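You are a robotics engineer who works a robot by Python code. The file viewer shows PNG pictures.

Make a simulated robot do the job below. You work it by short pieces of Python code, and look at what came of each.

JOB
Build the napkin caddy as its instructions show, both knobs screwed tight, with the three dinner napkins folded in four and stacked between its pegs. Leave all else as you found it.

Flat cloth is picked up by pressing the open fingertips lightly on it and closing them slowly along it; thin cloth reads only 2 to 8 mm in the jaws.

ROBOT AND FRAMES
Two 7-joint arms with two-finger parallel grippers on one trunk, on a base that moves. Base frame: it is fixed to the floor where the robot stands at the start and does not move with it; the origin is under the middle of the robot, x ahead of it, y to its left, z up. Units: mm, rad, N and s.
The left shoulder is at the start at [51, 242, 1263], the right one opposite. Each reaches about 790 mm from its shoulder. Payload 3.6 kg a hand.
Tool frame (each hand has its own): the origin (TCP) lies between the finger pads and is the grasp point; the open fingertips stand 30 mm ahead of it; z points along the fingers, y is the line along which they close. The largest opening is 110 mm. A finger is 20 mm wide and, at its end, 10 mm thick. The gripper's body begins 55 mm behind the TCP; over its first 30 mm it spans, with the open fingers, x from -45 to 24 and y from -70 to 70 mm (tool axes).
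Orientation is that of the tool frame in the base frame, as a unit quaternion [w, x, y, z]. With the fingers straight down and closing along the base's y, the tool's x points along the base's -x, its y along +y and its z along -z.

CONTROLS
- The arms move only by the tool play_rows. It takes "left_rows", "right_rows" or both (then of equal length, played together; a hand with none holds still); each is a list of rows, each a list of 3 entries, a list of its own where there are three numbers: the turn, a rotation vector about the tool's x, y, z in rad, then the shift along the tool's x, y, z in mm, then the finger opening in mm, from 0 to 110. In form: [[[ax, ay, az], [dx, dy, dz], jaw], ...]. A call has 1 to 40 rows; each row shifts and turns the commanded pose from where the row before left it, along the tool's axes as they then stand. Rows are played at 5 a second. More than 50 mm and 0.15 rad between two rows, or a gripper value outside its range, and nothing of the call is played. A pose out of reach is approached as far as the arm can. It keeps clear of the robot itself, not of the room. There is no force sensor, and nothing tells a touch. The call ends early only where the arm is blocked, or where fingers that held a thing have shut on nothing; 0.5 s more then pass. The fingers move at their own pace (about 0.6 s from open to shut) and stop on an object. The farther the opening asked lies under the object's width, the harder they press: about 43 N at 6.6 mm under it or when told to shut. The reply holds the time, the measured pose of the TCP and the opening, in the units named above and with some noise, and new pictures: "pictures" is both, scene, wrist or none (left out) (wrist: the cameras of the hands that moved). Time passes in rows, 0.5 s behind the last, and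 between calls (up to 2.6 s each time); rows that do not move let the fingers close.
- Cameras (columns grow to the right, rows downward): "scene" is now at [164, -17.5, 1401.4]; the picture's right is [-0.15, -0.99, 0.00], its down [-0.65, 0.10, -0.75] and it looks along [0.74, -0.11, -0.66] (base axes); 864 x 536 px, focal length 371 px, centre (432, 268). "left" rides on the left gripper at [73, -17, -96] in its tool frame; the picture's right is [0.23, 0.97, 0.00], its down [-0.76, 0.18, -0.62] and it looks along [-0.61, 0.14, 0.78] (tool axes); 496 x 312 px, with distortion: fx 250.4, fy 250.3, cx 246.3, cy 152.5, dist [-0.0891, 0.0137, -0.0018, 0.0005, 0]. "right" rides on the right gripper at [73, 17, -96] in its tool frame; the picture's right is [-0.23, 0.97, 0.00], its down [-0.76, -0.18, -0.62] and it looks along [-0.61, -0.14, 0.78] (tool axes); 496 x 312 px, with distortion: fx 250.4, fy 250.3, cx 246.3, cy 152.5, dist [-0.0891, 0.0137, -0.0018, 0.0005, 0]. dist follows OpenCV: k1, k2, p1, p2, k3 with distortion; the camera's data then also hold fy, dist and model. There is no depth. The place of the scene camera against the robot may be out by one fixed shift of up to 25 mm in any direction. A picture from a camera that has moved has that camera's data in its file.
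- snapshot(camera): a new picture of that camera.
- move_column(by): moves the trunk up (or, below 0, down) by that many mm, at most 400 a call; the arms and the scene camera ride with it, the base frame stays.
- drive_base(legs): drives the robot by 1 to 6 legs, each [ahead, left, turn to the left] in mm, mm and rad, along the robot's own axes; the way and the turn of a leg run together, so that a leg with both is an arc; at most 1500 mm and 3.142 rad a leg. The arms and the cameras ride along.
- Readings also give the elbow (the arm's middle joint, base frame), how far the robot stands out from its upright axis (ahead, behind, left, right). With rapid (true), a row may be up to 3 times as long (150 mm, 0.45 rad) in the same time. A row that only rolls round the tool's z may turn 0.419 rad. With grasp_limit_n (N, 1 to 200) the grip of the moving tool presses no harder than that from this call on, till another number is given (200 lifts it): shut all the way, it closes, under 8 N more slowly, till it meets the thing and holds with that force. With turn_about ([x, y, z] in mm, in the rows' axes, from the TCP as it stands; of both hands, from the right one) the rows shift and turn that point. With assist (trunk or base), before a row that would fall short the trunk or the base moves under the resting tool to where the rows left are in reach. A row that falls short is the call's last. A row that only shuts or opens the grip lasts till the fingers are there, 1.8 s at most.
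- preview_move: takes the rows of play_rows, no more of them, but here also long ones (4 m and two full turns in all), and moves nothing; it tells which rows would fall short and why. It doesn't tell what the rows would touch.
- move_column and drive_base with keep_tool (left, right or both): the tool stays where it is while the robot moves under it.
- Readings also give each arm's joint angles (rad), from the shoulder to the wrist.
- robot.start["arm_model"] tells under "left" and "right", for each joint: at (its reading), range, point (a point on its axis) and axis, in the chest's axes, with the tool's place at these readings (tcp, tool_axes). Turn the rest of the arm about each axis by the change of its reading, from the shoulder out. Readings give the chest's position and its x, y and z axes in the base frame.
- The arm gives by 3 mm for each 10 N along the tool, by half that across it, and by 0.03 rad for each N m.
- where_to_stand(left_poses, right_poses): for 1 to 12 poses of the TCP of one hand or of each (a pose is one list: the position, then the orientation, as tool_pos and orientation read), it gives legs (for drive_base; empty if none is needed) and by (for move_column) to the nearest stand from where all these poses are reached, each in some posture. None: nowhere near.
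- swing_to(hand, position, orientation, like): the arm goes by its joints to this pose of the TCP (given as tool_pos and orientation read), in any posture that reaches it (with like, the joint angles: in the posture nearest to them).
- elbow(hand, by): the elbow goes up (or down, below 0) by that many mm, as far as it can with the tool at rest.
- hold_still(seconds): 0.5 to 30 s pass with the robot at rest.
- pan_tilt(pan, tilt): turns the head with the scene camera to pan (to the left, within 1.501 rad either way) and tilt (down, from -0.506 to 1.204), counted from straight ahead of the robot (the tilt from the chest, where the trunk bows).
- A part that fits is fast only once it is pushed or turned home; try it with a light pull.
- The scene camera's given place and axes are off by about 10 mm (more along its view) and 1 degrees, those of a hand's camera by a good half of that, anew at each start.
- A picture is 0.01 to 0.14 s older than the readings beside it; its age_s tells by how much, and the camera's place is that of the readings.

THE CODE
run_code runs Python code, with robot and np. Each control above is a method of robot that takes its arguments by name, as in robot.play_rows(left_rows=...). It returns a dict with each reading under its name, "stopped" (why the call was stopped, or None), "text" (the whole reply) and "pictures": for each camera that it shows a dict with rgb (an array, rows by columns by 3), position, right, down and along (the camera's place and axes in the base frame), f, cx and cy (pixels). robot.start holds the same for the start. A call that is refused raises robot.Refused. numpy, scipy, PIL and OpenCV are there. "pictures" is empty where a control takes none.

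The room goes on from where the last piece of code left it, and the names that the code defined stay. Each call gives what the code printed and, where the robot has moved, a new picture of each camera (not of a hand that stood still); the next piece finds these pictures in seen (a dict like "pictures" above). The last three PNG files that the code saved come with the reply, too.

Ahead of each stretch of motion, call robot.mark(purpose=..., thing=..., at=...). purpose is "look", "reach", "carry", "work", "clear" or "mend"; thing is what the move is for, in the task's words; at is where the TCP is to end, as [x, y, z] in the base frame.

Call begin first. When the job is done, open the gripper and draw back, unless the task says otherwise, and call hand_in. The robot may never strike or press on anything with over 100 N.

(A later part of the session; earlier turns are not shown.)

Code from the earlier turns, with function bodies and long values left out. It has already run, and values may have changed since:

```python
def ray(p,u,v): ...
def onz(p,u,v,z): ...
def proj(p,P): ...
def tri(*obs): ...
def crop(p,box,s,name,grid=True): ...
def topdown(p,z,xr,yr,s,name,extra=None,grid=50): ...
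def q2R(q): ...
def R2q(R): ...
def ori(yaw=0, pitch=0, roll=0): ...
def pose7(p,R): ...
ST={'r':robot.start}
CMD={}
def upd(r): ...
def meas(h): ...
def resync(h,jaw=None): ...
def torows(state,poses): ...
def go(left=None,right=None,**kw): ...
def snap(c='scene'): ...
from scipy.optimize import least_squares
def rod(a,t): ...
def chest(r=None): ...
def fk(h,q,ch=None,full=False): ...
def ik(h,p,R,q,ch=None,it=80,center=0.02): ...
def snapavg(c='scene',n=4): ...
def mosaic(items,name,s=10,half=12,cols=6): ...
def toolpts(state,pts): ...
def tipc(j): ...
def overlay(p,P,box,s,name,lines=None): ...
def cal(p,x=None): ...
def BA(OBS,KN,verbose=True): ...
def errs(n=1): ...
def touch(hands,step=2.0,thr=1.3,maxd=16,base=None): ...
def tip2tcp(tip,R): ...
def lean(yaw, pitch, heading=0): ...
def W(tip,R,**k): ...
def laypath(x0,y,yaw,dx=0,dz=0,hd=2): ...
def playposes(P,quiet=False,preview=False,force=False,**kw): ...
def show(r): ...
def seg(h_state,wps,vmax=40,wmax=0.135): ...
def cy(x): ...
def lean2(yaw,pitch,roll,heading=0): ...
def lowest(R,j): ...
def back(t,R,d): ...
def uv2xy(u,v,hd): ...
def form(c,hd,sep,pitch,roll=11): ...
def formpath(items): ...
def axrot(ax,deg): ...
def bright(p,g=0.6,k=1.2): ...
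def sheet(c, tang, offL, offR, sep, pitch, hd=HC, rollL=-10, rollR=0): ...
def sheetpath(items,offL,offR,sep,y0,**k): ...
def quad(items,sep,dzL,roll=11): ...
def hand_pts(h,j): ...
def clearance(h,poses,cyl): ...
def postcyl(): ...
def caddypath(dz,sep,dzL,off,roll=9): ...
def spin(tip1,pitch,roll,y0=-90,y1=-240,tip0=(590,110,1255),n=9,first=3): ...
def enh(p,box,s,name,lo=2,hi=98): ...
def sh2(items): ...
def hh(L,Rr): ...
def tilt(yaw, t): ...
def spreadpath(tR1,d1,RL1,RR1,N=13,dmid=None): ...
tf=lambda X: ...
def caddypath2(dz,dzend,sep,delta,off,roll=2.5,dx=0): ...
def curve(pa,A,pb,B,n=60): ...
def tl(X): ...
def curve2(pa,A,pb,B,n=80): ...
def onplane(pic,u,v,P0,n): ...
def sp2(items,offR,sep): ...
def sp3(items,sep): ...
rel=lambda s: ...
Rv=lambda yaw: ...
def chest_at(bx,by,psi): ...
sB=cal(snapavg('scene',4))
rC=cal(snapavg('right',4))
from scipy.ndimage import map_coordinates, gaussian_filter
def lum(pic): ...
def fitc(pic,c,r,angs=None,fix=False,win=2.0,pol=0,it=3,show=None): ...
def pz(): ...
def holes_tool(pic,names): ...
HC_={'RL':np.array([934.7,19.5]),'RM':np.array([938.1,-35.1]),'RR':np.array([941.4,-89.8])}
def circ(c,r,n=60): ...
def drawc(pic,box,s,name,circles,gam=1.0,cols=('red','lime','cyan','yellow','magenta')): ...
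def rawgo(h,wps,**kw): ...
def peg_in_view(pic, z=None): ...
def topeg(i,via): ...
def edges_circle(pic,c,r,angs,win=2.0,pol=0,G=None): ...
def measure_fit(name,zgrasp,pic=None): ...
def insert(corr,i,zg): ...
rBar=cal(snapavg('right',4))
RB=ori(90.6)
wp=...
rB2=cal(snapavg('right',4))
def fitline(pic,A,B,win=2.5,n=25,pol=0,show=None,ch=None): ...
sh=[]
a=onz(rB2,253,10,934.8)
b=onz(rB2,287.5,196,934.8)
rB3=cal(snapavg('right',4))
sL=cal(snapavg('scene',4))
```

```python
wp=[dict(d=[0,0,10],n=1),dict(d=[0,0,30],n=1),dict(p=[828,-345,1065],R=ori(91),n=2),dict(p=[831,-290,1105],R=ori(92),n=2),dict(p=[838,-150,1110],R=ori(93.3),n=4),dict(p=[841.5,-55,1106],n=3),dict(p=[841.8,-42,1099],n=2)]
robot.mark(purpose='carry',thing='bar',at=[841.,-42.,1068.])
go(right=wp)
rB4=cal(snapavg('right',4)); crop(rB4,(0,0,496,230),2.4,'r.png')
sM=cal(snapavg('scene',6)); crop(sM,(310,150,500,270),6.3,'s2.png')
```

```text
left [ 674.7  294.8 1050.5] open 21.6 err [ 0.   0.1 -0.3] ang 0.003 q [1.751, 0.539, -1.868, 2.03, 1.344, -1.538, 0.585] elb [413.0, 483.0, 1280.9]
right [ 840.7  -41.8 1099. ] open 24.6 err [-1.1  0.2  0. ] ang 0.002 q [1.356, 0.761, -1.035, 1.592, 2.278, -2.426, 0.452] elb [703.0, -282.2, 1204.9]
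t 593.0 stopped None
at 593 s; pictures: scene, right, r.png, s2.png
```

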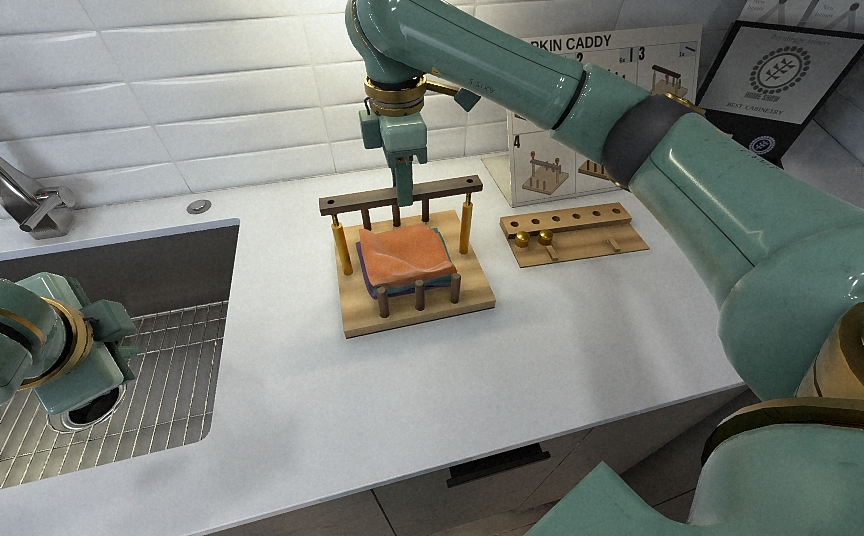

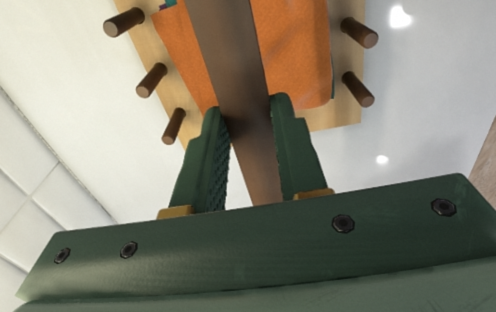

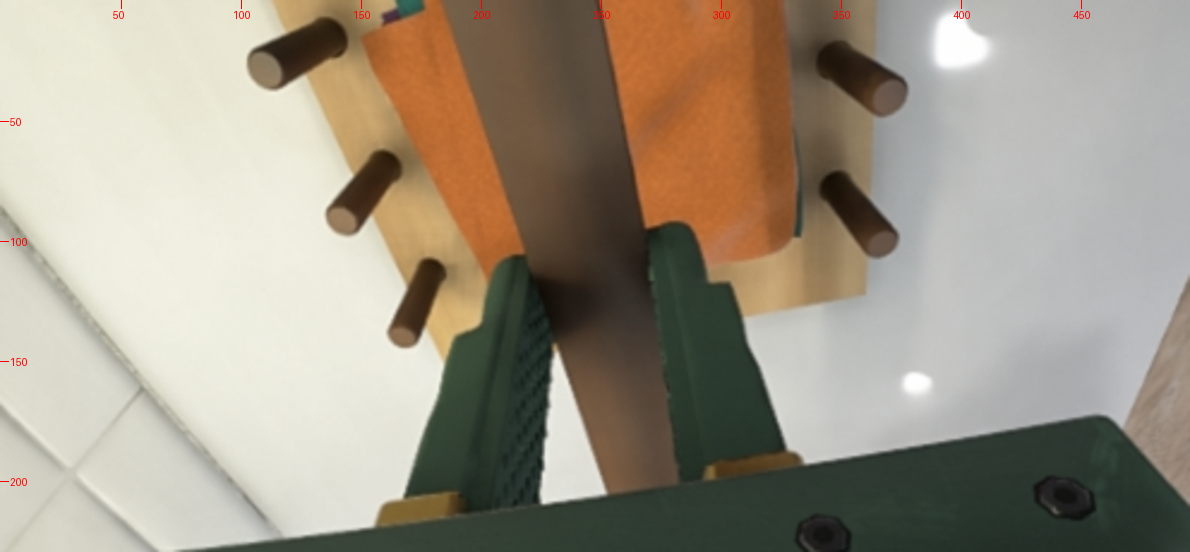

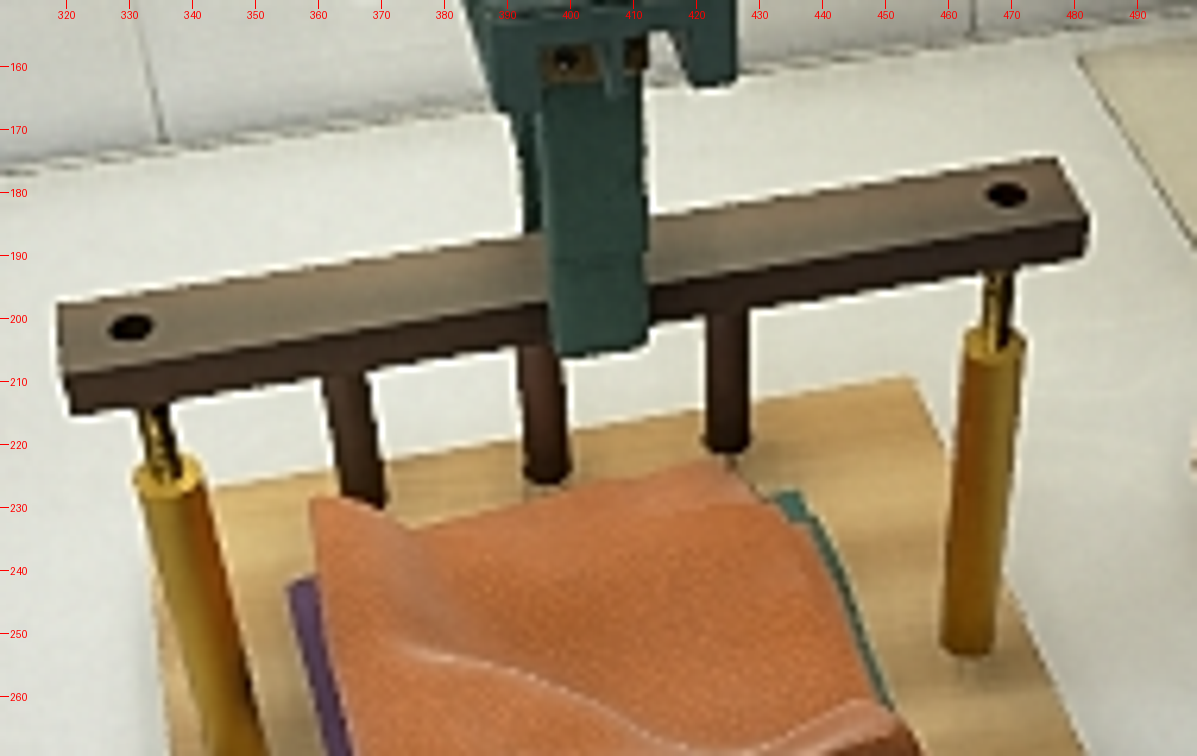

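```python
sh=[]; zb=meas('right')[0][2]-22.3
e1=fitline(rB4,onz(rB4,186,5,zb),onz(rB4,252,203,zb),show=sh,n=40); e2=fitline(rB4,onz(rB4,250,5,zb),onz(rB4,268,90,zb),show=sh); print('bar rear',e1,'front',e2)
b1=fitline(rB4,onz(rB4,114,3,932),onz(rB4,183,146,932),show=sh,n=40,win=3); b2=fitline(rB4,onz(rB4,364,3,932),onz(rB4,360,120,932),show=sh,n=40,win=3); print('base rear',b1,'front',b2)
b3=fitline(rB4,onz(rB4,312,130.5,932),onz(rB4,358,122.3,932),show=sh,win=3); print('base left',b3)
TOP={}
for n,uv in {'RR':(109.8,28.2),'RM':(142,90.5),'RL':(167.3,138.6),'FM':(370,39.5),'FL':(366.2,100.5)}.items():
    # flat top: bright inside, dark chamfer/side toward the foot; silhouette on the far side
    c=onz(rB4,*uv,985.5); away=np.degrees(np.arctan2(*(c-rB4['position'])[1::-1]))
    t=fitc(rB4,c,6.6,away+np.arange(-80,81,8),fix=True,win=2,pol=1,show=sh)
    f=fitc(rB4,[*HC_[n],932],7.5,away+180+np.arange(-80,81,8),fix=True,win=2.5,pol=1,show=sh)
    print(n,t,f); TOP[n]=(t[0],f[0])
overlay(rB4,np.vstack(sh),(90,0,400,210),3.9,'r.png')
sh=[]
print('scene holes',fitc(sM,onz(sM,329.8,201,zb),4.9,pol=1,win=3,show=sh),fitc(sM,onz(sM,469,180,zb),4.9,pol=1,win=3,show=sh))
print('shoulders',onz(sM,335.8,225,1036),onz(sM,467.3,204,1036),'feet',onz(sM,347.6,271.6,932),onz(sM,463,251,932))
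```

```text
bar rear (array([ 857.45, -100.08, 1076.7 ]), array([ 849.92,   26.71, 1076.7 ]), 93.4, 0.03) front (array([ 830.83,  -95.36, 1076.7 ]), array([ 828.65,  -56.57, 1076.7 ]), 93.23, 0.03)
base rear (array([ 958.07, -102.57,  932.  ]), array([947.83,  70.54, 932.  ]), 93.39, 0.1) front (array([727.4 , -62.07, 932.  ]), array([719.84,  68.13, 932.  ]), 93.32, 0.17)
base left (array([779.38,  75.4 , 932.  ]), array([722.57,  72.06, 932.  ]), -176.63, 0.12)
RR (array([942.59, -88.06, 985.5 ]), 6.6, 0.11) (array([941.01, -87.88, 932.  ]), 7.5, 0.1)
RM (array([938.98, -32.63, 985.5 ]), 6.6, 0.09) (array([937.83, -33.21, 932.  ]), 7.5, 0.14)
RL (array([935.75,  22.41, 985.5 ]), 6.6, 0.11) (array([934.83,  21.71, 932.  ]), 7.5, 0.13)
FM (array([742.12, -44.4 , 985.5 ]), 6.6, 0.17) (array([742.99, -44.71, 932.  ]), 7.5, 0.11)
FL (array([738.48,  11.1 , 985.5 ]), 6.6, 0.13) (array([739.4 ,  10.03, 932.  ]), 7.5, 0.08)
scene holes (array([ 831.74,   55.29, 1076.7 ]), 4.7, 0.17) (array([ 844.18, -142.34, 1076.7 ]), 4.78, 0.15)
shoulders [ 830.21   55.77 1036.  ] [ 841.79 -141.66 1036.  ] feet [833.15  56.34 932.  ] [ 844.18 -142.09  932.  ]
at 593 s; pictures: r.png
```

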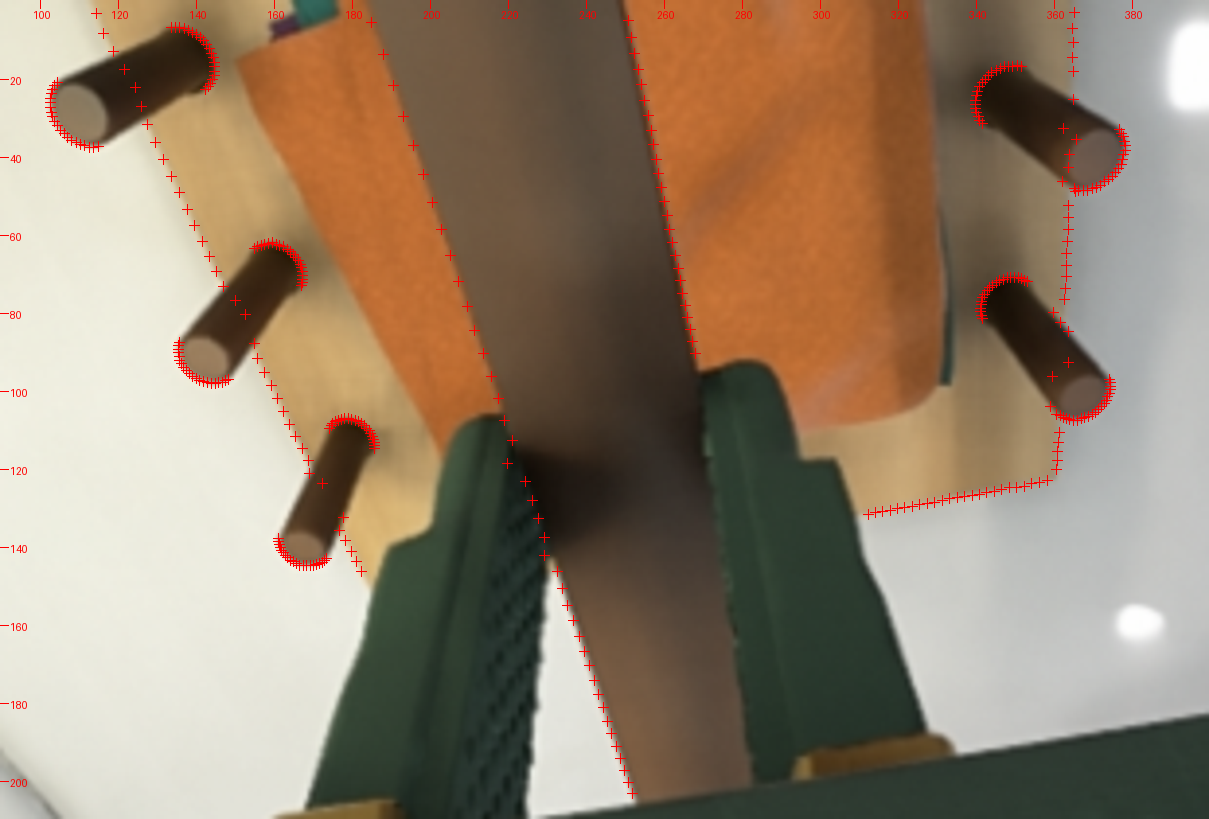

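```python
robot.mark(purpose='work',thing='bar',at=[840.7,-41.5,1068.])
go(right=[dict(d=[0,0.3,-9],n=1),dict(d=[0,0,-10],n=3)],quiet=True); print(pz())
sN=cal(snapavg('scene',4)); crop(sN,(310,160,500,280),6.3,'s2.png')
```

```text
cmd z 1080.0 meas [ 841.2  -42.1 1080.3] err [-0.6 -0.4  0.3] jaw 24.6
at 594 s; pictures: scene, right, s2.png
```

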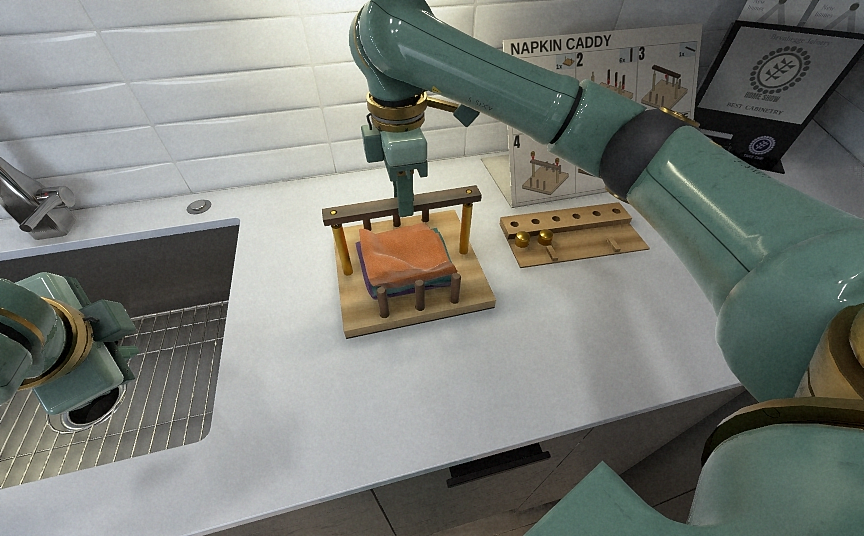

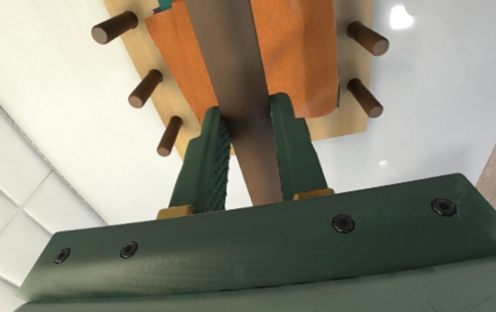

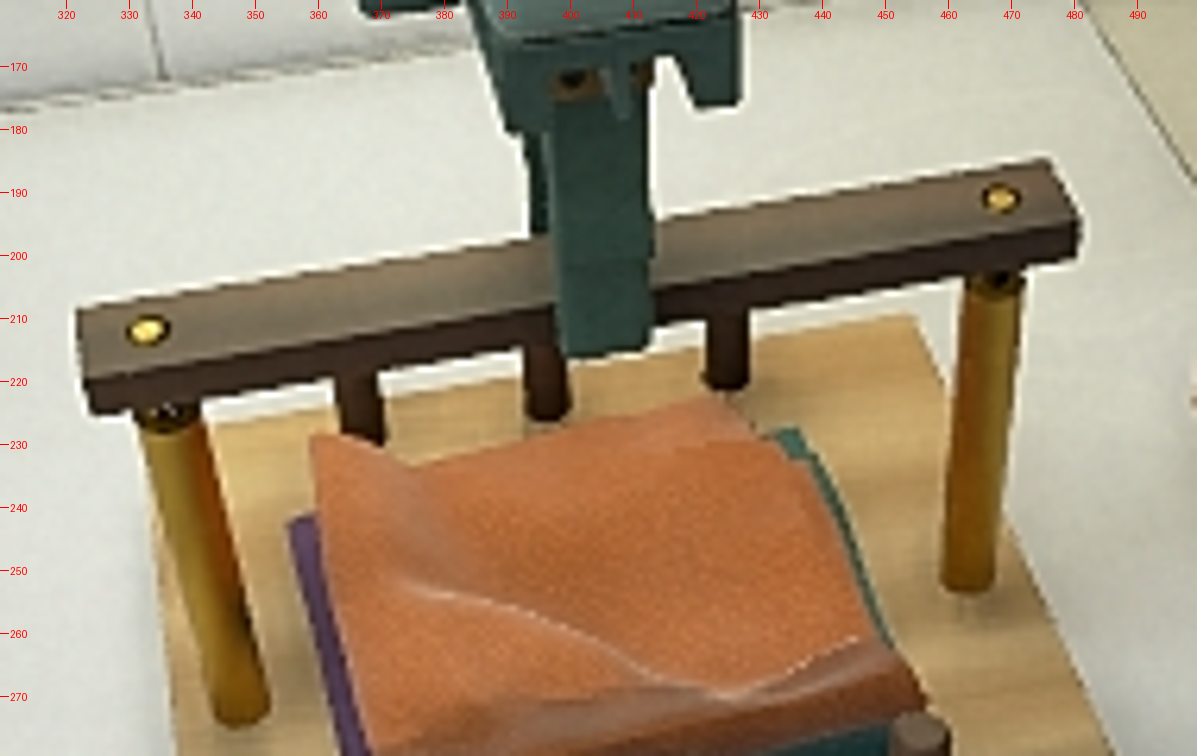

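```python
robot.mark(purpose='work',thing='bar',at=[840.7,-41.8,1066.])
go(right=[dict(d=[-0.2,0.2,-12],n=2),dict(d=[0,0,-6],n=2)],quiet=True); print(pz())
if errs()['right'][2]<3:
    go(right=[dict(d=[0,0,-3],n=1)],quiet=True); print(pz())
sN=cal(snapavg('scene',4)); crop(sN,(310,160,500,280),6.3,'s2.png')
```

```text
cmd z 1062.0 meas [ 841.1  -41.3 1068.9] err [-0.5  0.2  6.9] jaw 24.6
at 595 s; pictures: scene, right, s2.png
```

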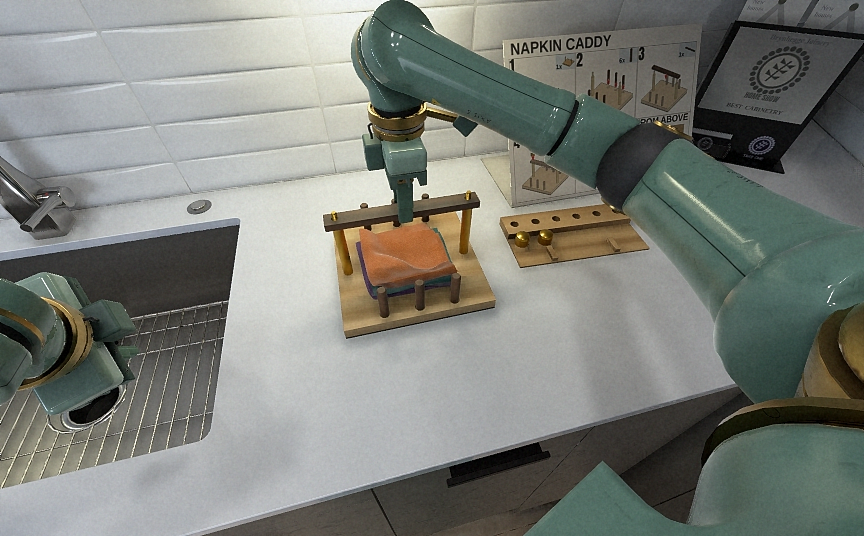

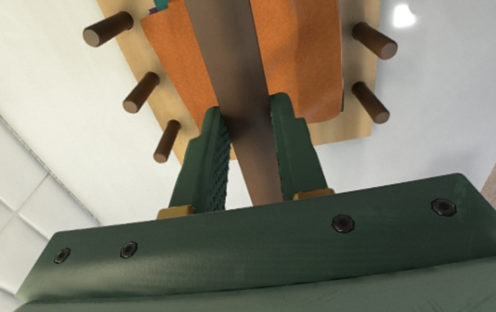

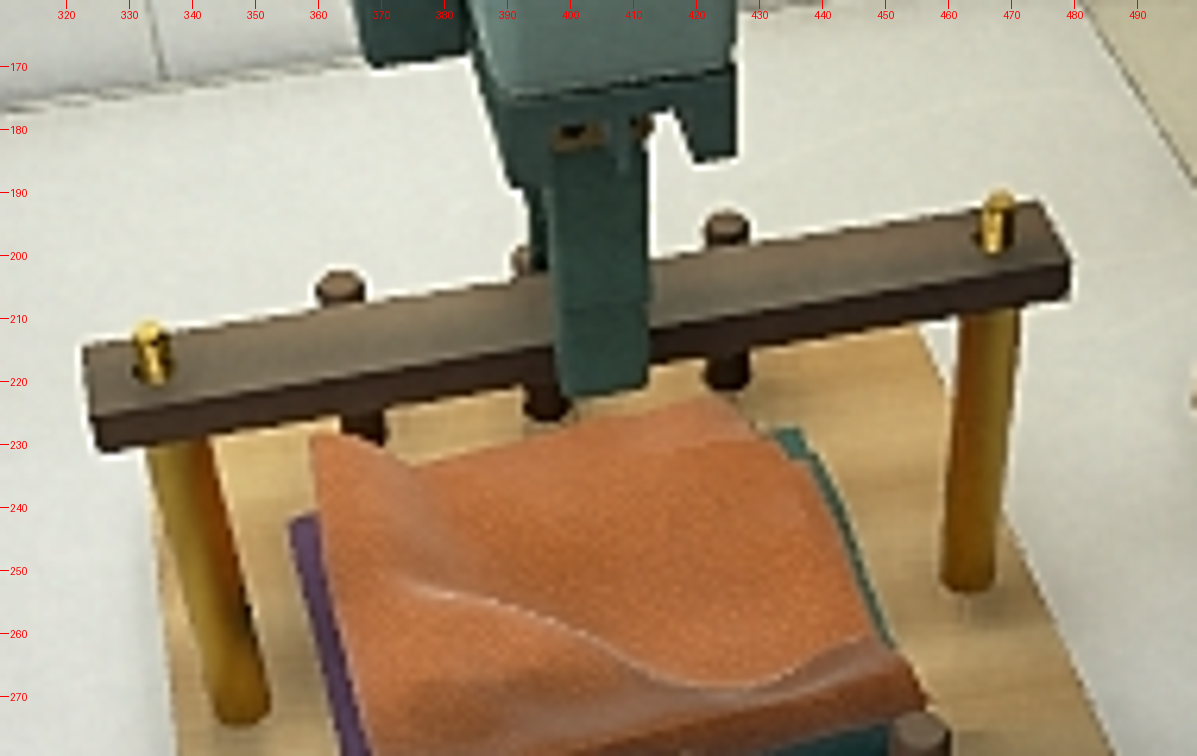

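```python
K1=np.array([864.5,-258.5]);K2=np.array([861,-301.8])
drawc(rB2,(205,130,255,210),12,'a.png',[circ([*k,z],12.5) for k in (K1+[-0.7,3],K2+[-0.7,3]) for z in(912,930)],cols=('red','lime'))
drawc(rC,(165,5,260,62),12,'r.png',[circ([*k,z],12.5) for k in (K1,K2) for z in(912,930)],cols=('red','lime'))
drawc(sN,(508,222,560,252),20,'s2.png',[circ([*k,z],12.5) for k in (K1,K2) for z in(912,930)],cols=('red','lime'))
```

```text
at 595 s; pictures: a.png, r.png, s2.png
```

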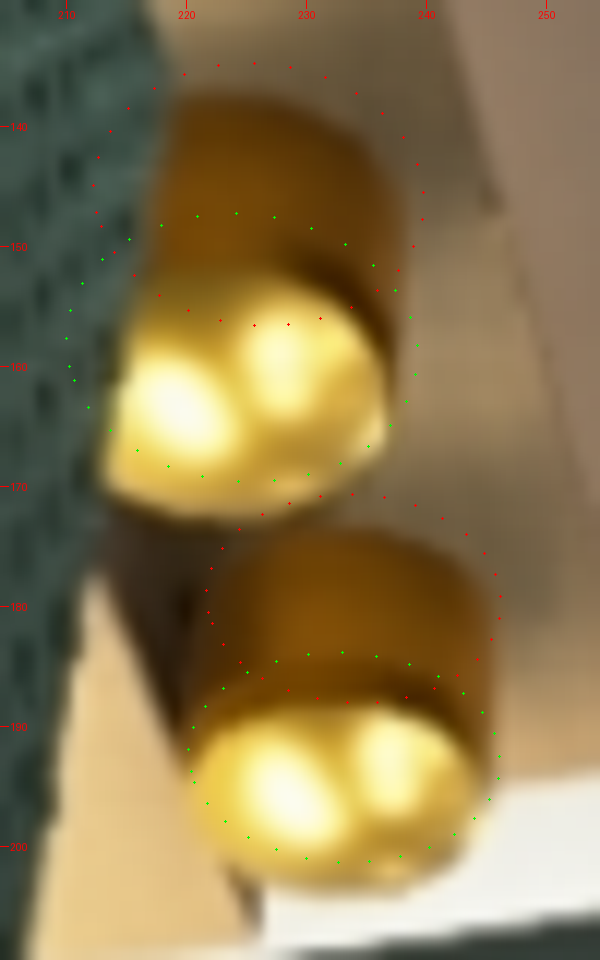

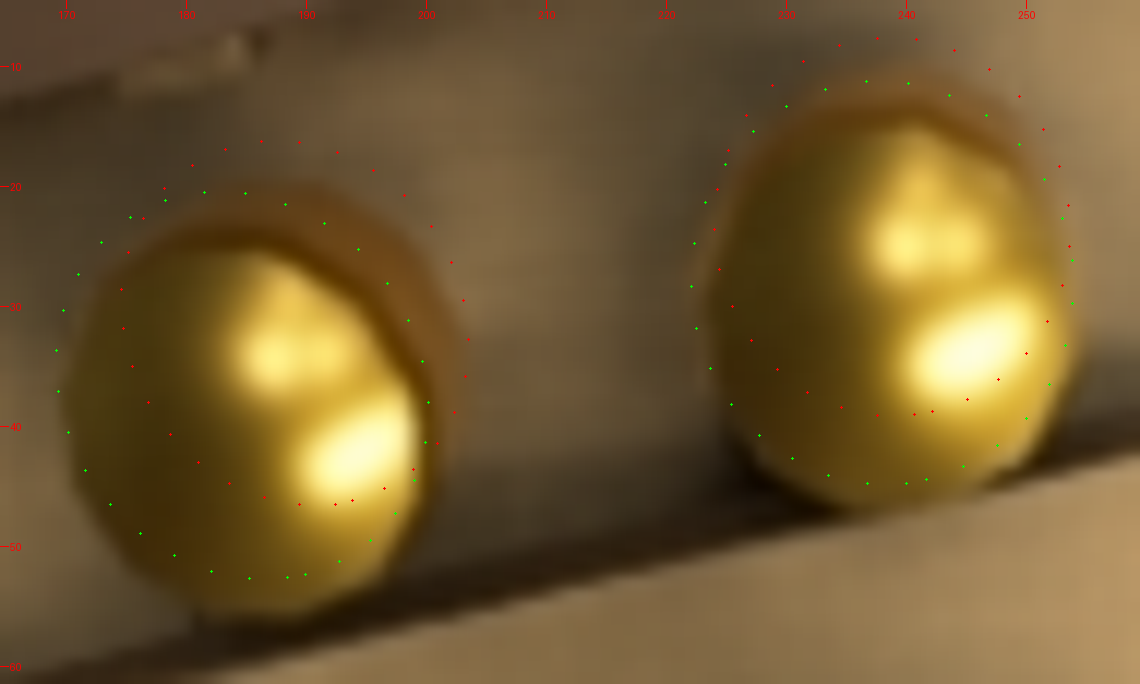

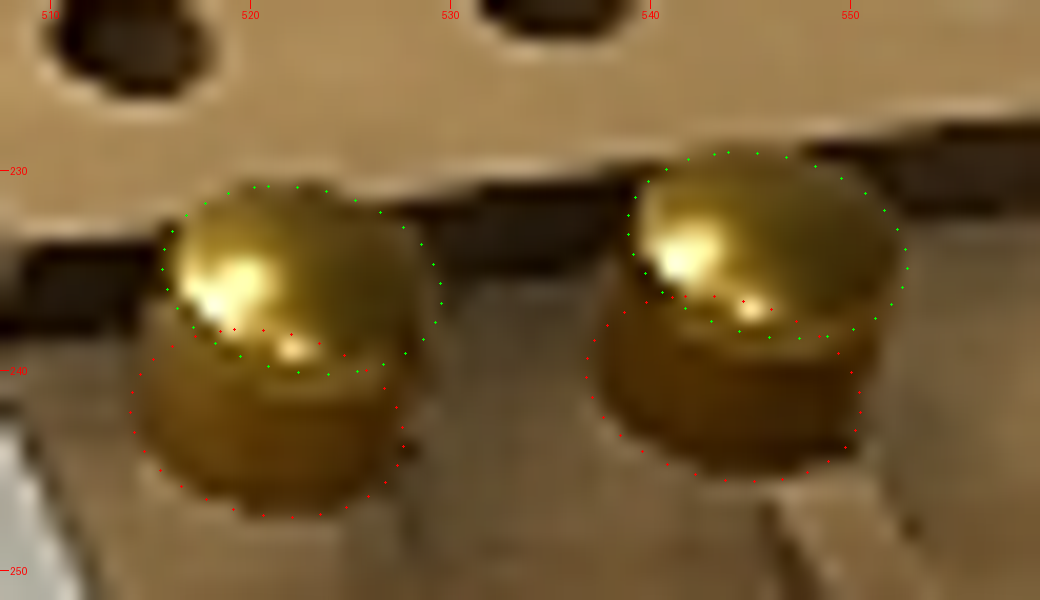

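```python
robot.mark(purpose='clear',thing='bar',at=[841.,-60.,1112.])
go(right=[dict(d=[0,0,6],n=1),dict(d=[0,0,1],j=38,n=1),dict(d=[0,0,30],j=38,n=2)],quiet=True)
wp=[dict(p=[842,-75,1114],R=ori(108),j=36,n=2),dict(p=[850,-190,1110],R=ori(140),j=33,n=4),dict(p=[862,-245,1060],R=ori(166),j=32,n=4),dict(p=[865.5,-257,1015],R=ori(180),j=32,n=2),dict(p=[865.5,-258,990],n=2)]
P=seg(CMD['right'],wp); print(clearance('right',P,postcyl()),[ (p.round().tolist()) for p,_,_ in P])
robot.mark(purpose='reach',thing='knob 1',at=[865.5,-258.,951.])
go(right=wp)
rK1=cal(snapavg('right',4)); crop(rK1,(170,20,350,160),6,'r.png')
```

```text
(np.float64(25.1), 4, [848.0, -144.0]) [[842.0, -58.0, 1106.0], [842.0, -75.0, 1114.0], [844.0, -104.0, 1113.0], [846.0, -132.0, 1112.0], [848.0, -161.0, 1111.0], [850.0, -190.0, 1110.0], [853.0, -204.0, 1098.0], [856.0, -218.0, 1085.0], [859.0, -231.0, 1072.0], [862.0, -245.0, 1060.0], [864.0, -251.0, 1038.0], [866.0, -257.0, 1015.0], [866.0, -258.0, 1002.0], [866.0, -258.0, 990.0]]
left [ 674.8  295.  1050.7] open 21.6 err [ 0.1  0.3 -0.1] ang 0.000 q [1.752, 0.541, -1.866, 2.032, 1.347, -1.538, 0.585] elb [412.9, 483.1, 1280.0]
right [ 864.1 -257.8  990.2] open 31.7 err [-1.4  0.2  0.2] ang 0.008 q [0.595, 0.984, -0.276, 1.555, 1.902, -2.33, -1.714] elb [612.0, -386.1, 1119.3]
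t 599.6 stopped None
at 600 s; pictures: scene, right, r.png
```

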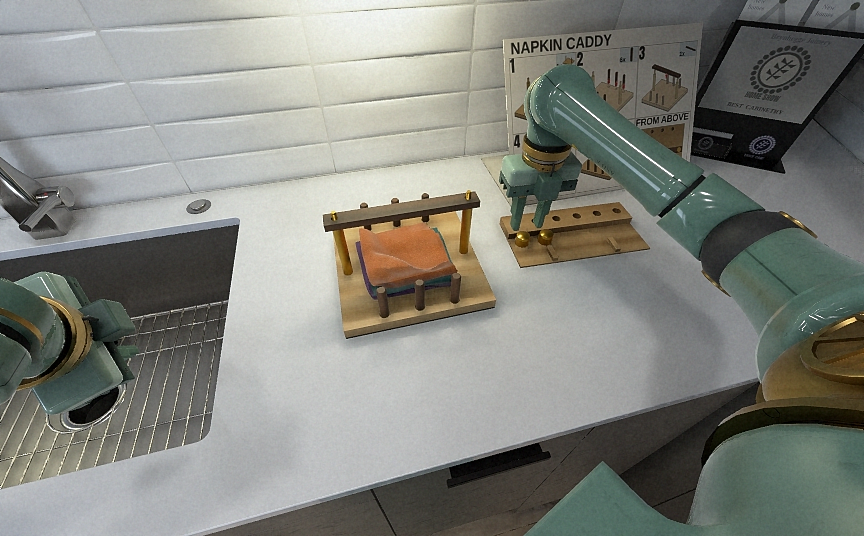

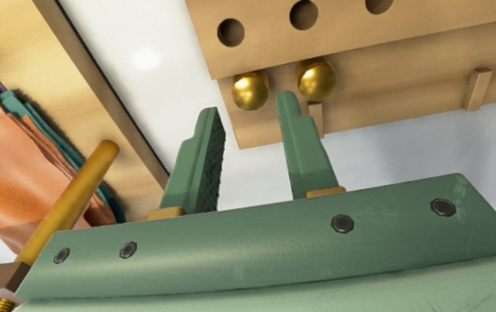

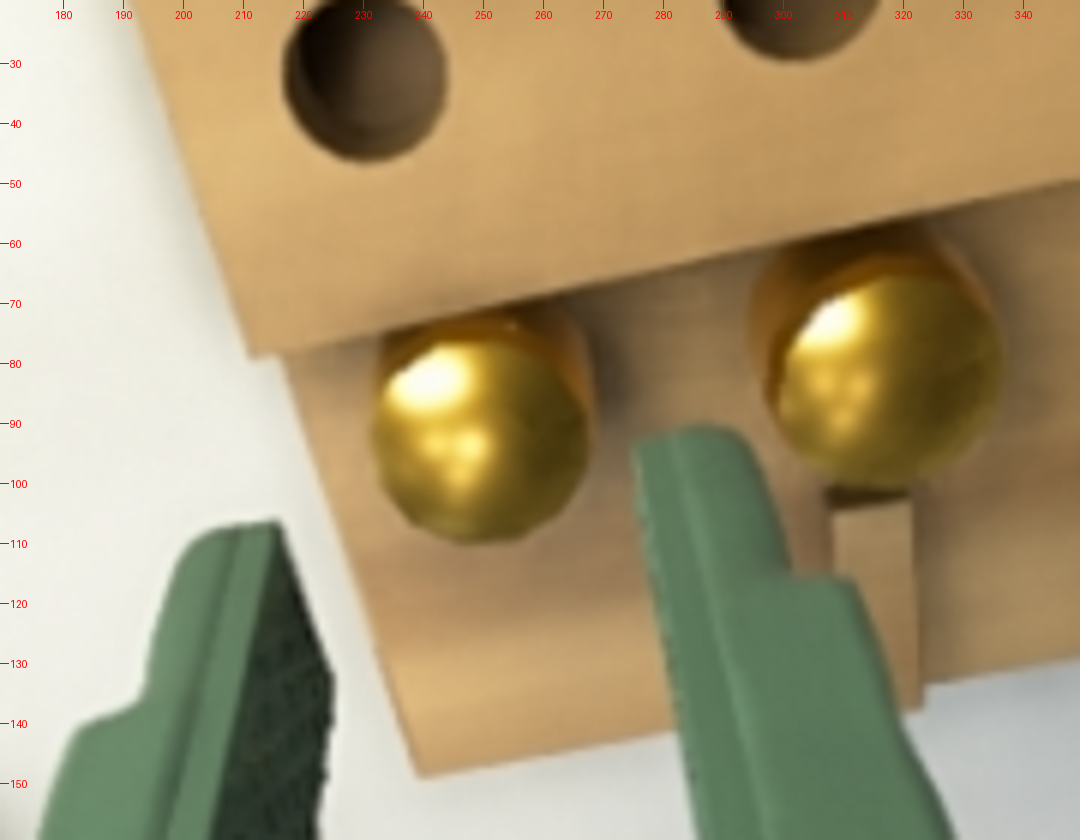

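```python
print('tri k1',tri((rK1,249.7,92.6),(rC,238.5,31)),'k2',tri((rK1,317.7,82),(rC,184.8,39.7)))
for z in(930,932,934): print(z,onz(rK1,249.7,92.6,z),onz(rK1,317.7,82,z))
print('step edge',onz(rK1,211,78.7,928),onz(rK1,349,49,928),'rack hole',fitc(rK1,onz(rK1,230,31.5,928),8,pol=1),'plate corner',onz(rK1,239,148.5,912))
print('rack hole in rBar',fitc(rBar,onz(rBar,351.2,126.5,928),8,pol=1))
print(meas('right')[0],meas('right')[1].apply([0,0,1]))
```

```text
tri k1 (array([ 864.8, -257.8,  937.8]), [0.1, 0.1]) k2 (array([ 861.7, -300.3,  936.6]), [0.2, 0.2])
930 [ 861.18 -256.85  930.  ] [ 858.53 -301.36  930.  ]
932 [ 862.11 -257.05  932.  ] [ 859.5  -300.98  932.  ]
934 [ 863.05 -257.26  934.  ] [ 860.46 -300.6   934.  ]
step edge [ 875.67 -234.48  928.  ] [ 874.97 -322.12  928.  ] rack hole (array([ 900.  , -254.33,  928.  ]), 8.09, 0.05) plate corner [ 803.75 -234.15  912.  ]
rack hole in rBar (array([ 902.92, -255.71,  928.  ]), 7.88, 0.08)
[ 864.1 -257.8  990.2] [-0. -0. -1.]
at 600 s; pictures: none, as the robot has not moved
```

```python
robot.mark(purpose='reach',thing='knob 1',at=[864.,-257.5,953.])
go(right=[dict(p=[865.3,-257.7,968],j=32,n=2),dict(p=[865.3,-257.7,953],n=3)],quiet=True); print(pz())
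rK2=cal(snapavg('right',3)); crop(rK2,(190,50,330,170),7,'r.png')
```

```text
cmd z 953.0 meas [ 864.8 -257.5  953.1] err [-0.5  0.2  0.1] jaw 31.7
at 601 s; pictures: scene, right, r.png
```

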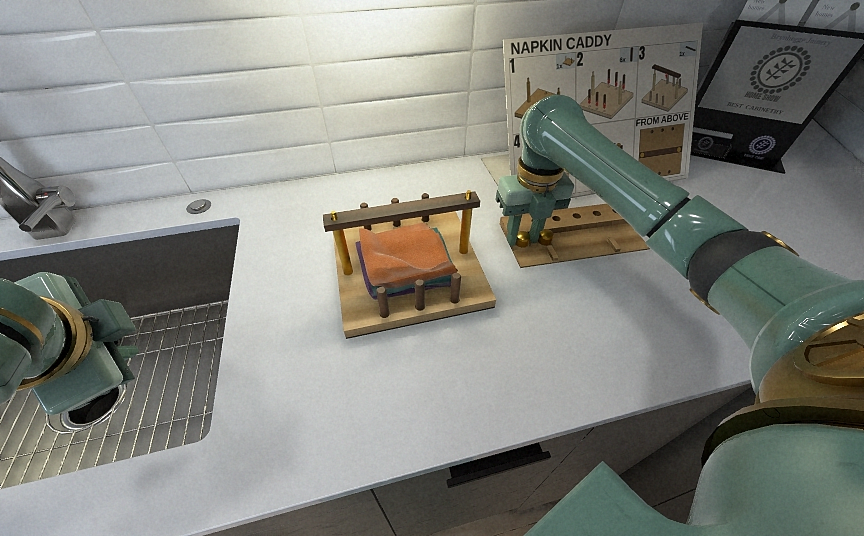

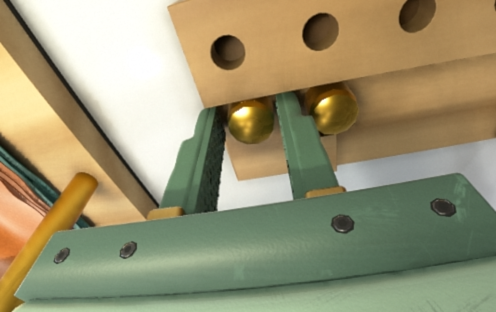

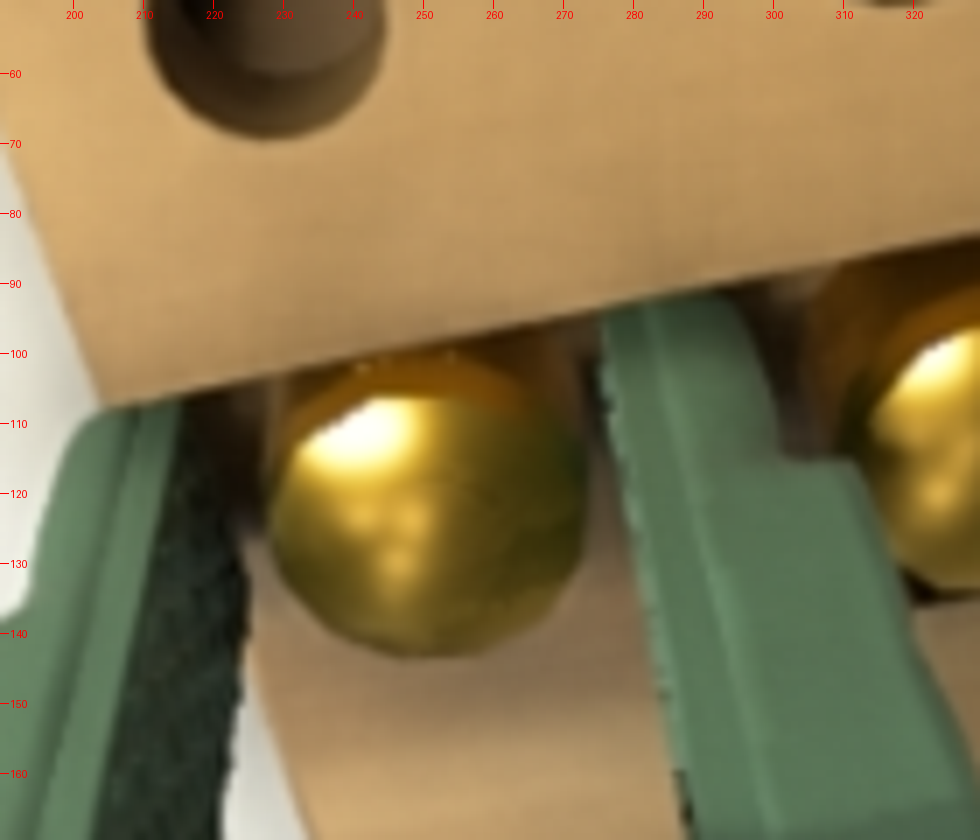

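```python
robot.mark(purpose='reach',thing='knob 1',at=[864.5,-258.,953.])
go(right=[dict(d=[-0.4,-0.6,0],j=27,n=1),dict(j=0,n=1)],quiet=True); print(pz()); zgk=meas('right')[0][2]
wp=[dict(d=[-1,0,12],n=1),dict(d=[-2,-1,35],n=1),dict(p=[855,-248,1085],R=ori(195),n=2),dict(p=[848,-205,1128],R=ori(212),n=2),dict(p=[840,-80,1138],R=ori(240),n=4),dict(p=[836,35,1138],R=ori(258),n=3),dict(p=[835.7,57,1134],R=ori(262),n=2)]
P=seg(CMD['right'],wp); print(clearance('right',P,postcyl()),len(P))
robot.mark(purpose='carry',thing='knob 1',at=[835.,57.,1097.])
go(right=wp,preview=True)
```

```text
cmd z 953.0 meas [ 864.5 -258.3  953.4] err [-0.4  0.   0.4] jaw 24.8
(np.float64(36.8), 0, [848.0, -144.0]) 16
every row is in reach
at 602 s; pictures: scene, right
```

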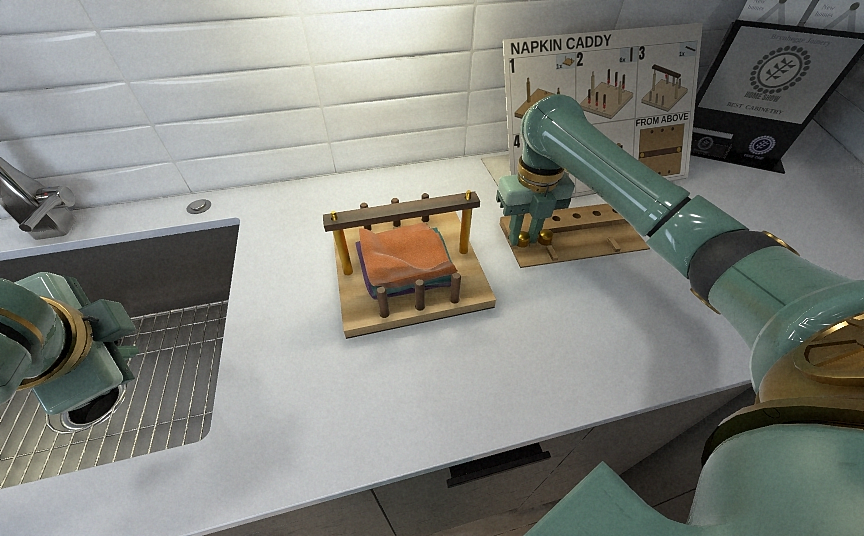

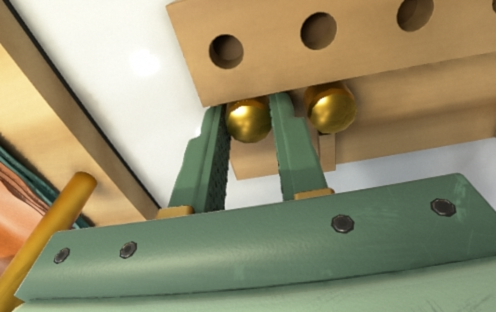

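```python
go(right=wp)
print([l for l in ST['r']['text'].split('\n') if 'allow' in l])
rK3=cal(snapavg('right',5)); crop(rK3,(190,20,320,160),7,'r.png')
sO=cal(snapavg('scene',6)); crop(sO,(300,150,375,240),10,'s2.png')
```

```text
NOTE: stopped in row 12 (right hand): the arm was blocked; the commanded pose is now the measured one
left [ 676.   292.9 1050.8] open 21.6 err [ 1.3 -1.8  0. ] ang 0.002 q [1.751, 0.541, -1.866, 2.03, 1.346, -1.538, 0.585] elb [413.1, 483.0, 1280.9]
right [ 841.1 -112.3 1132.1] open 24.8 err [   5.4 -169.3   -1.9] ang 0.498 q [1.436, 0.953, -1.066, 1.658, 2.431, -2.464, -2.042] elb [686.1, -336.9, 1232.0]
t 604.6 stopped stopped in row 12 (right hand): the arm was blocked; the commanded pose is now the measured one
Traceback (most recent call last):
  File "code269", line 2, in <module>
    go(right=wp)
    ~~^^^^^^^^^^
  File "code5", line 58, in go
    return playposes(P,**kw)
  File "code21", line 22, in playposes
    raise RuntimeError('ended early')
RuntimeError: ended early
at 605 s; pictures: scene, right
```

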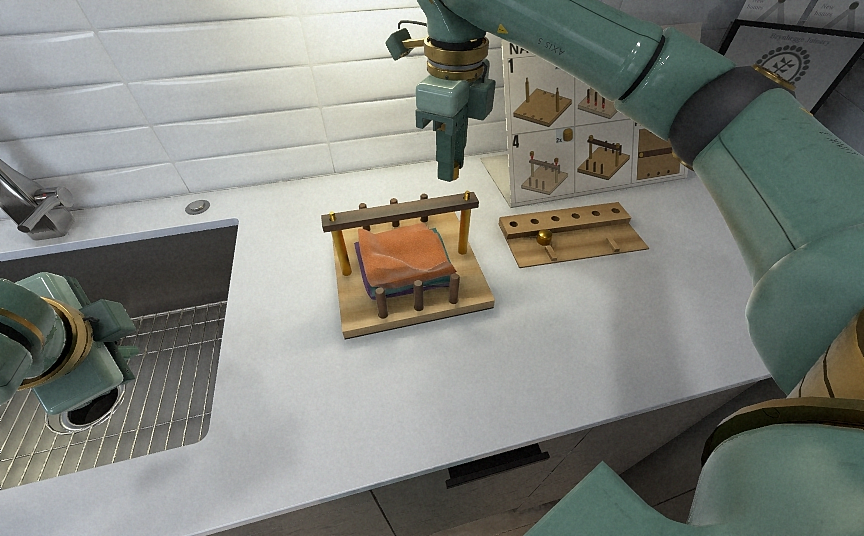

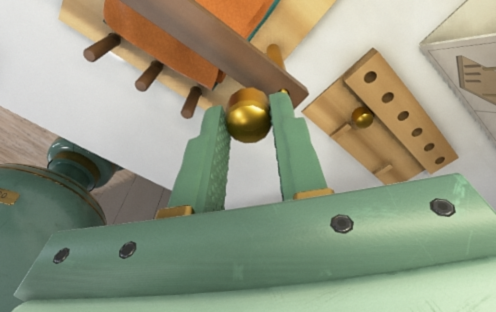

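```python
print(ST['r']['text'])
robot.mark(purpose='look',thing='room above the arm',at=list(map(float,meas('right')[0])))
r=upd(robot.pan_tilt(pan=-0.6,tilt=0.1))
sU=cal(snapavg('scene',3)); crop(sU,(0,0,864,536),1.5,'s2.png'); print(sU['position'])
```

```text
time_s: 604.6
left_tool_pos: [676.0, 292.9, 1050.8]
left_orientation: [0.179, 0.501, 0.811, 0.244]
left_opening: 21.6
left_joint angles: [1.751, 0.541, -1.866, 2.03, 1.346, -1.538, 0.585]
left_elbow: [413.1, 483.0, 1280.9]
right_tool_pos: [841.1, -112.3, 1132.1]
right_orientation: [-0.002, 0.893, 0.45, -0.006]
right_opening: 24.8
right_joint angles: [1.436, 0.953, -1.066, 1.658, 2.431, -2.464, -2.042]
right_elbow: [686.1, -336.9, 1232.0]
right joints allow a turn about the tool's z of: [5.76, -1.222]
trunk travel left (down, up): [-378.0, 386.0]
robot x, y, heading: [261.3, 4.7, 0.413]
stands out: [580.0, 320.0, 440.0, 560.0]
chest position: [292.0, 13.4, 1264.3]
chest axes: [[0.9111, 0.4029, -0.0875], [-0.4043, 0.9146, 0.0016], [0.0807, 0.0339, 0.9962]]
head pan, tilt: [-0.599, 0.85]
stopped in row 12 (right hand): the arm was blocked; the commanded pose is now the measured one
[ 435.29  -12.02 1481.51]
at 606 s; pictures: scene, s2.png
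```

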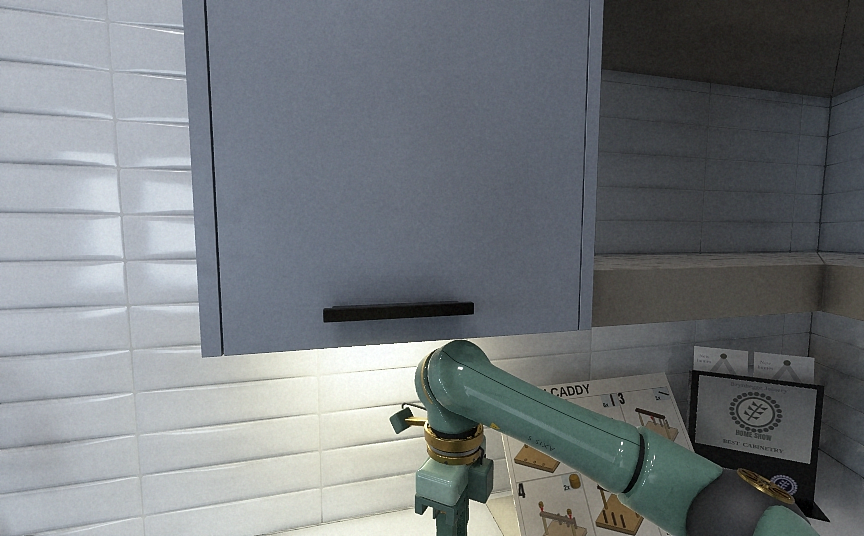

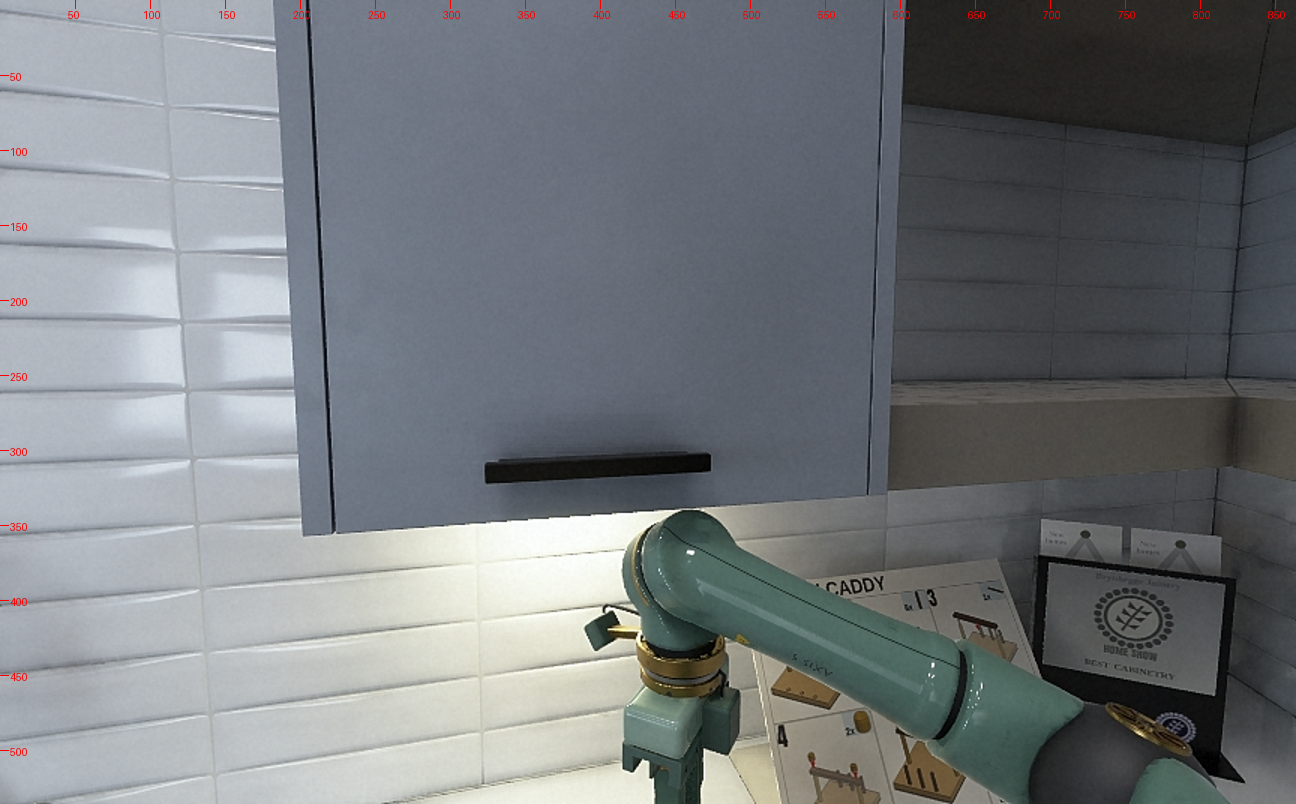

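```python
print(sU['along'],sU['down'])
q=np.array(ST['r']['right_joint angles']); pp,RR,pts,axs=fk('right',q,None,True); print(pp,'\n',pts.round(),'\n',axs.round(2))
print('wrist px',proj(sU,pts[4:7]))
def planex(pic,u,v,x0,hd=3.3): return onplane(pic,u,v,[x0,0,0],np.r_[uv2xy(1,0,hd),0])
for x0 in(800,830,860,890,920):
    print(x0,[planex(sU,*uv,x0).round() for uv in[(202,357),(400,343.5),(591,329),(323,316),(473,308)]])
print('wall/counter line',[onz(sB,*uv,909.5).round() for uv in[(100,203),(300,176),(470,155)]])
# pictures that may show the cabinet
for nm in ['sc0','sc1']:
    p_=cal(globals()[nm]); print(nm,[planex(p_,u,0,860).round() for u in(250,400,550)])
print('light',[planex(sU,*uv,1130).round() for uv in[(591,331),(596,326),(596,270),(818,265),(818,317)]])
```

```text
[ 0.98 -0.18 -0.08] [-0.08  0.02 -1.  ]
[ 841.13 -112.6  1132.5 ] 
 [[ 380. -137. 1262.]
 [ 407. -200. 1262.]
 [ 487. -248. 1250.]
 [ 687. -338. 1231.]
 [ 755. -275. 1259.]
 [ 843. -112. 1322.]
 [ 843. -112. 1267.]] 
 [[ 0.4  -0.91 -0.  ]
 [-0.2  -0.09 -0.98]
 [ 0.85 -0.52 -0.13]
 [-0.06 -0.34  0.94]
 [ 0.45  0.83  0.33]
 [ 0.77  0.38 -0.51]
 [-0.01 -0.   -1.  ]]
wrist px [[627.3  454.18]
 [452.38 373.7 ]
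 [452.55 419.44]]
800 [array([ 792.,  131., 1375.]), array([ 803.,  -48., 1374.]), array([ 816., -270., 1374.]), array([ 798.,   26., 1406.]), array([ 807., -126., 1406.])]
830 [array([ 822.,  143., 1366.]), array([ 833.,  -51., 1365.]), array([ 847., -292., 1365.]), array([ 828.,   29., 1400.]), array([ 838., -135., 1400.])]
860 [array([ 851.,  154., 1358.]), array([ 863.,  -54., 1356.]), array([ 878., -313., 1357.]), array([ 858.,   32., 1394.]), array([ 868., -144., 1394.])]
890 [array([ 880.,  166., 1349.]), array([ 893.,  -56., 1347.]), array([ 909., -334., 1348.]), array([ 888.,   36., 1388.]), array([ 899., -154., 1388.])]
920 [array([ 910.,  178., 1340.]), array([ 923.,  -60., 1338.]), array([ 940., -355., 1339.]), array([ 918.,   39., 1382.]), array([ 929., -163., 1382.])]
wall/counter line [array([1142.,  557.,  910.]), array([1164.,  155.,  910.]), array([1178., -243.,  910.])]
sc0 [array([ 853.,  128., 1353.]), array([ 865.,  -90., 1349.]), array([ 880., -340., 1344.])]
sc1 [array([ 859.,   11., 1367.]), array([ 868., -143., 1364.]), array([ 879., -322., 1361.])]
light [array([1159., -504., 1273.]), array([1160., -516., 1283.]), array([1160., -511., 1408.]), array([ 1198., -1182.,  1403.]), array([ 1199., -1198.,  1264.])]
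at 606 s; pictures: none, as the robot has not moved
```

```python
ZMAX=1114
resync('right',jaw=0.)
wp=[dict(p=[839,-108,1112],R=ori(234),n=2),dict(p=[837,-40,1111],R=ori(247),n=3),dict(p=[835.7,35,1111],R=ori(259),n=3),dict(p=[835.7,57,1111],R=ori(262),n=2)]
robot.mark(purpose='mend',thing='knob 1',at=[835.7,57.,1111.])
go(right=wp)
robot.mark(purpose='look',thing='left stud',at=[835.7,57.,1111.])
sU2=cal(snapavg('scene',2)); crop(sU2,(200,280,560,536),3,'a.png')
r=upd(robot.pan_tilt(pan=-0.6,tilt=0.8))
print([l for l in ST['r']['text'].split('\n') if 'allow' in l])
rK3=cal(snapavg('right',5)); crop(rK3,(190,20,320,160),7,'r.png')
sO=cal(snapavg('scene',6)); crop(sO,(295,170,375,260),10,'s2.png')
```

```text
left [ 675.2  294.  1050.4] open 21.6 err [ 0.5 -0.7 -0.4] ang 0.000 q [1.754, 0.541, -1.866, 2.032, 1.347, -1.539, 0.585] elb [413.0, 483.0, 1280.0]
right [ 835.4   58.3 1111.9] open 24.8 err [-0.3  1.3  0.9] ang 0.005 q [1.452, 0.471, -1.091, 1.377, 2.25, -2.456, -2.391] elb [715.8, -191.1, 1215.9]
t 608.5 stopped None
[]
at 610 s; pictures: scene, right, a.png, r.png, s2.png
```

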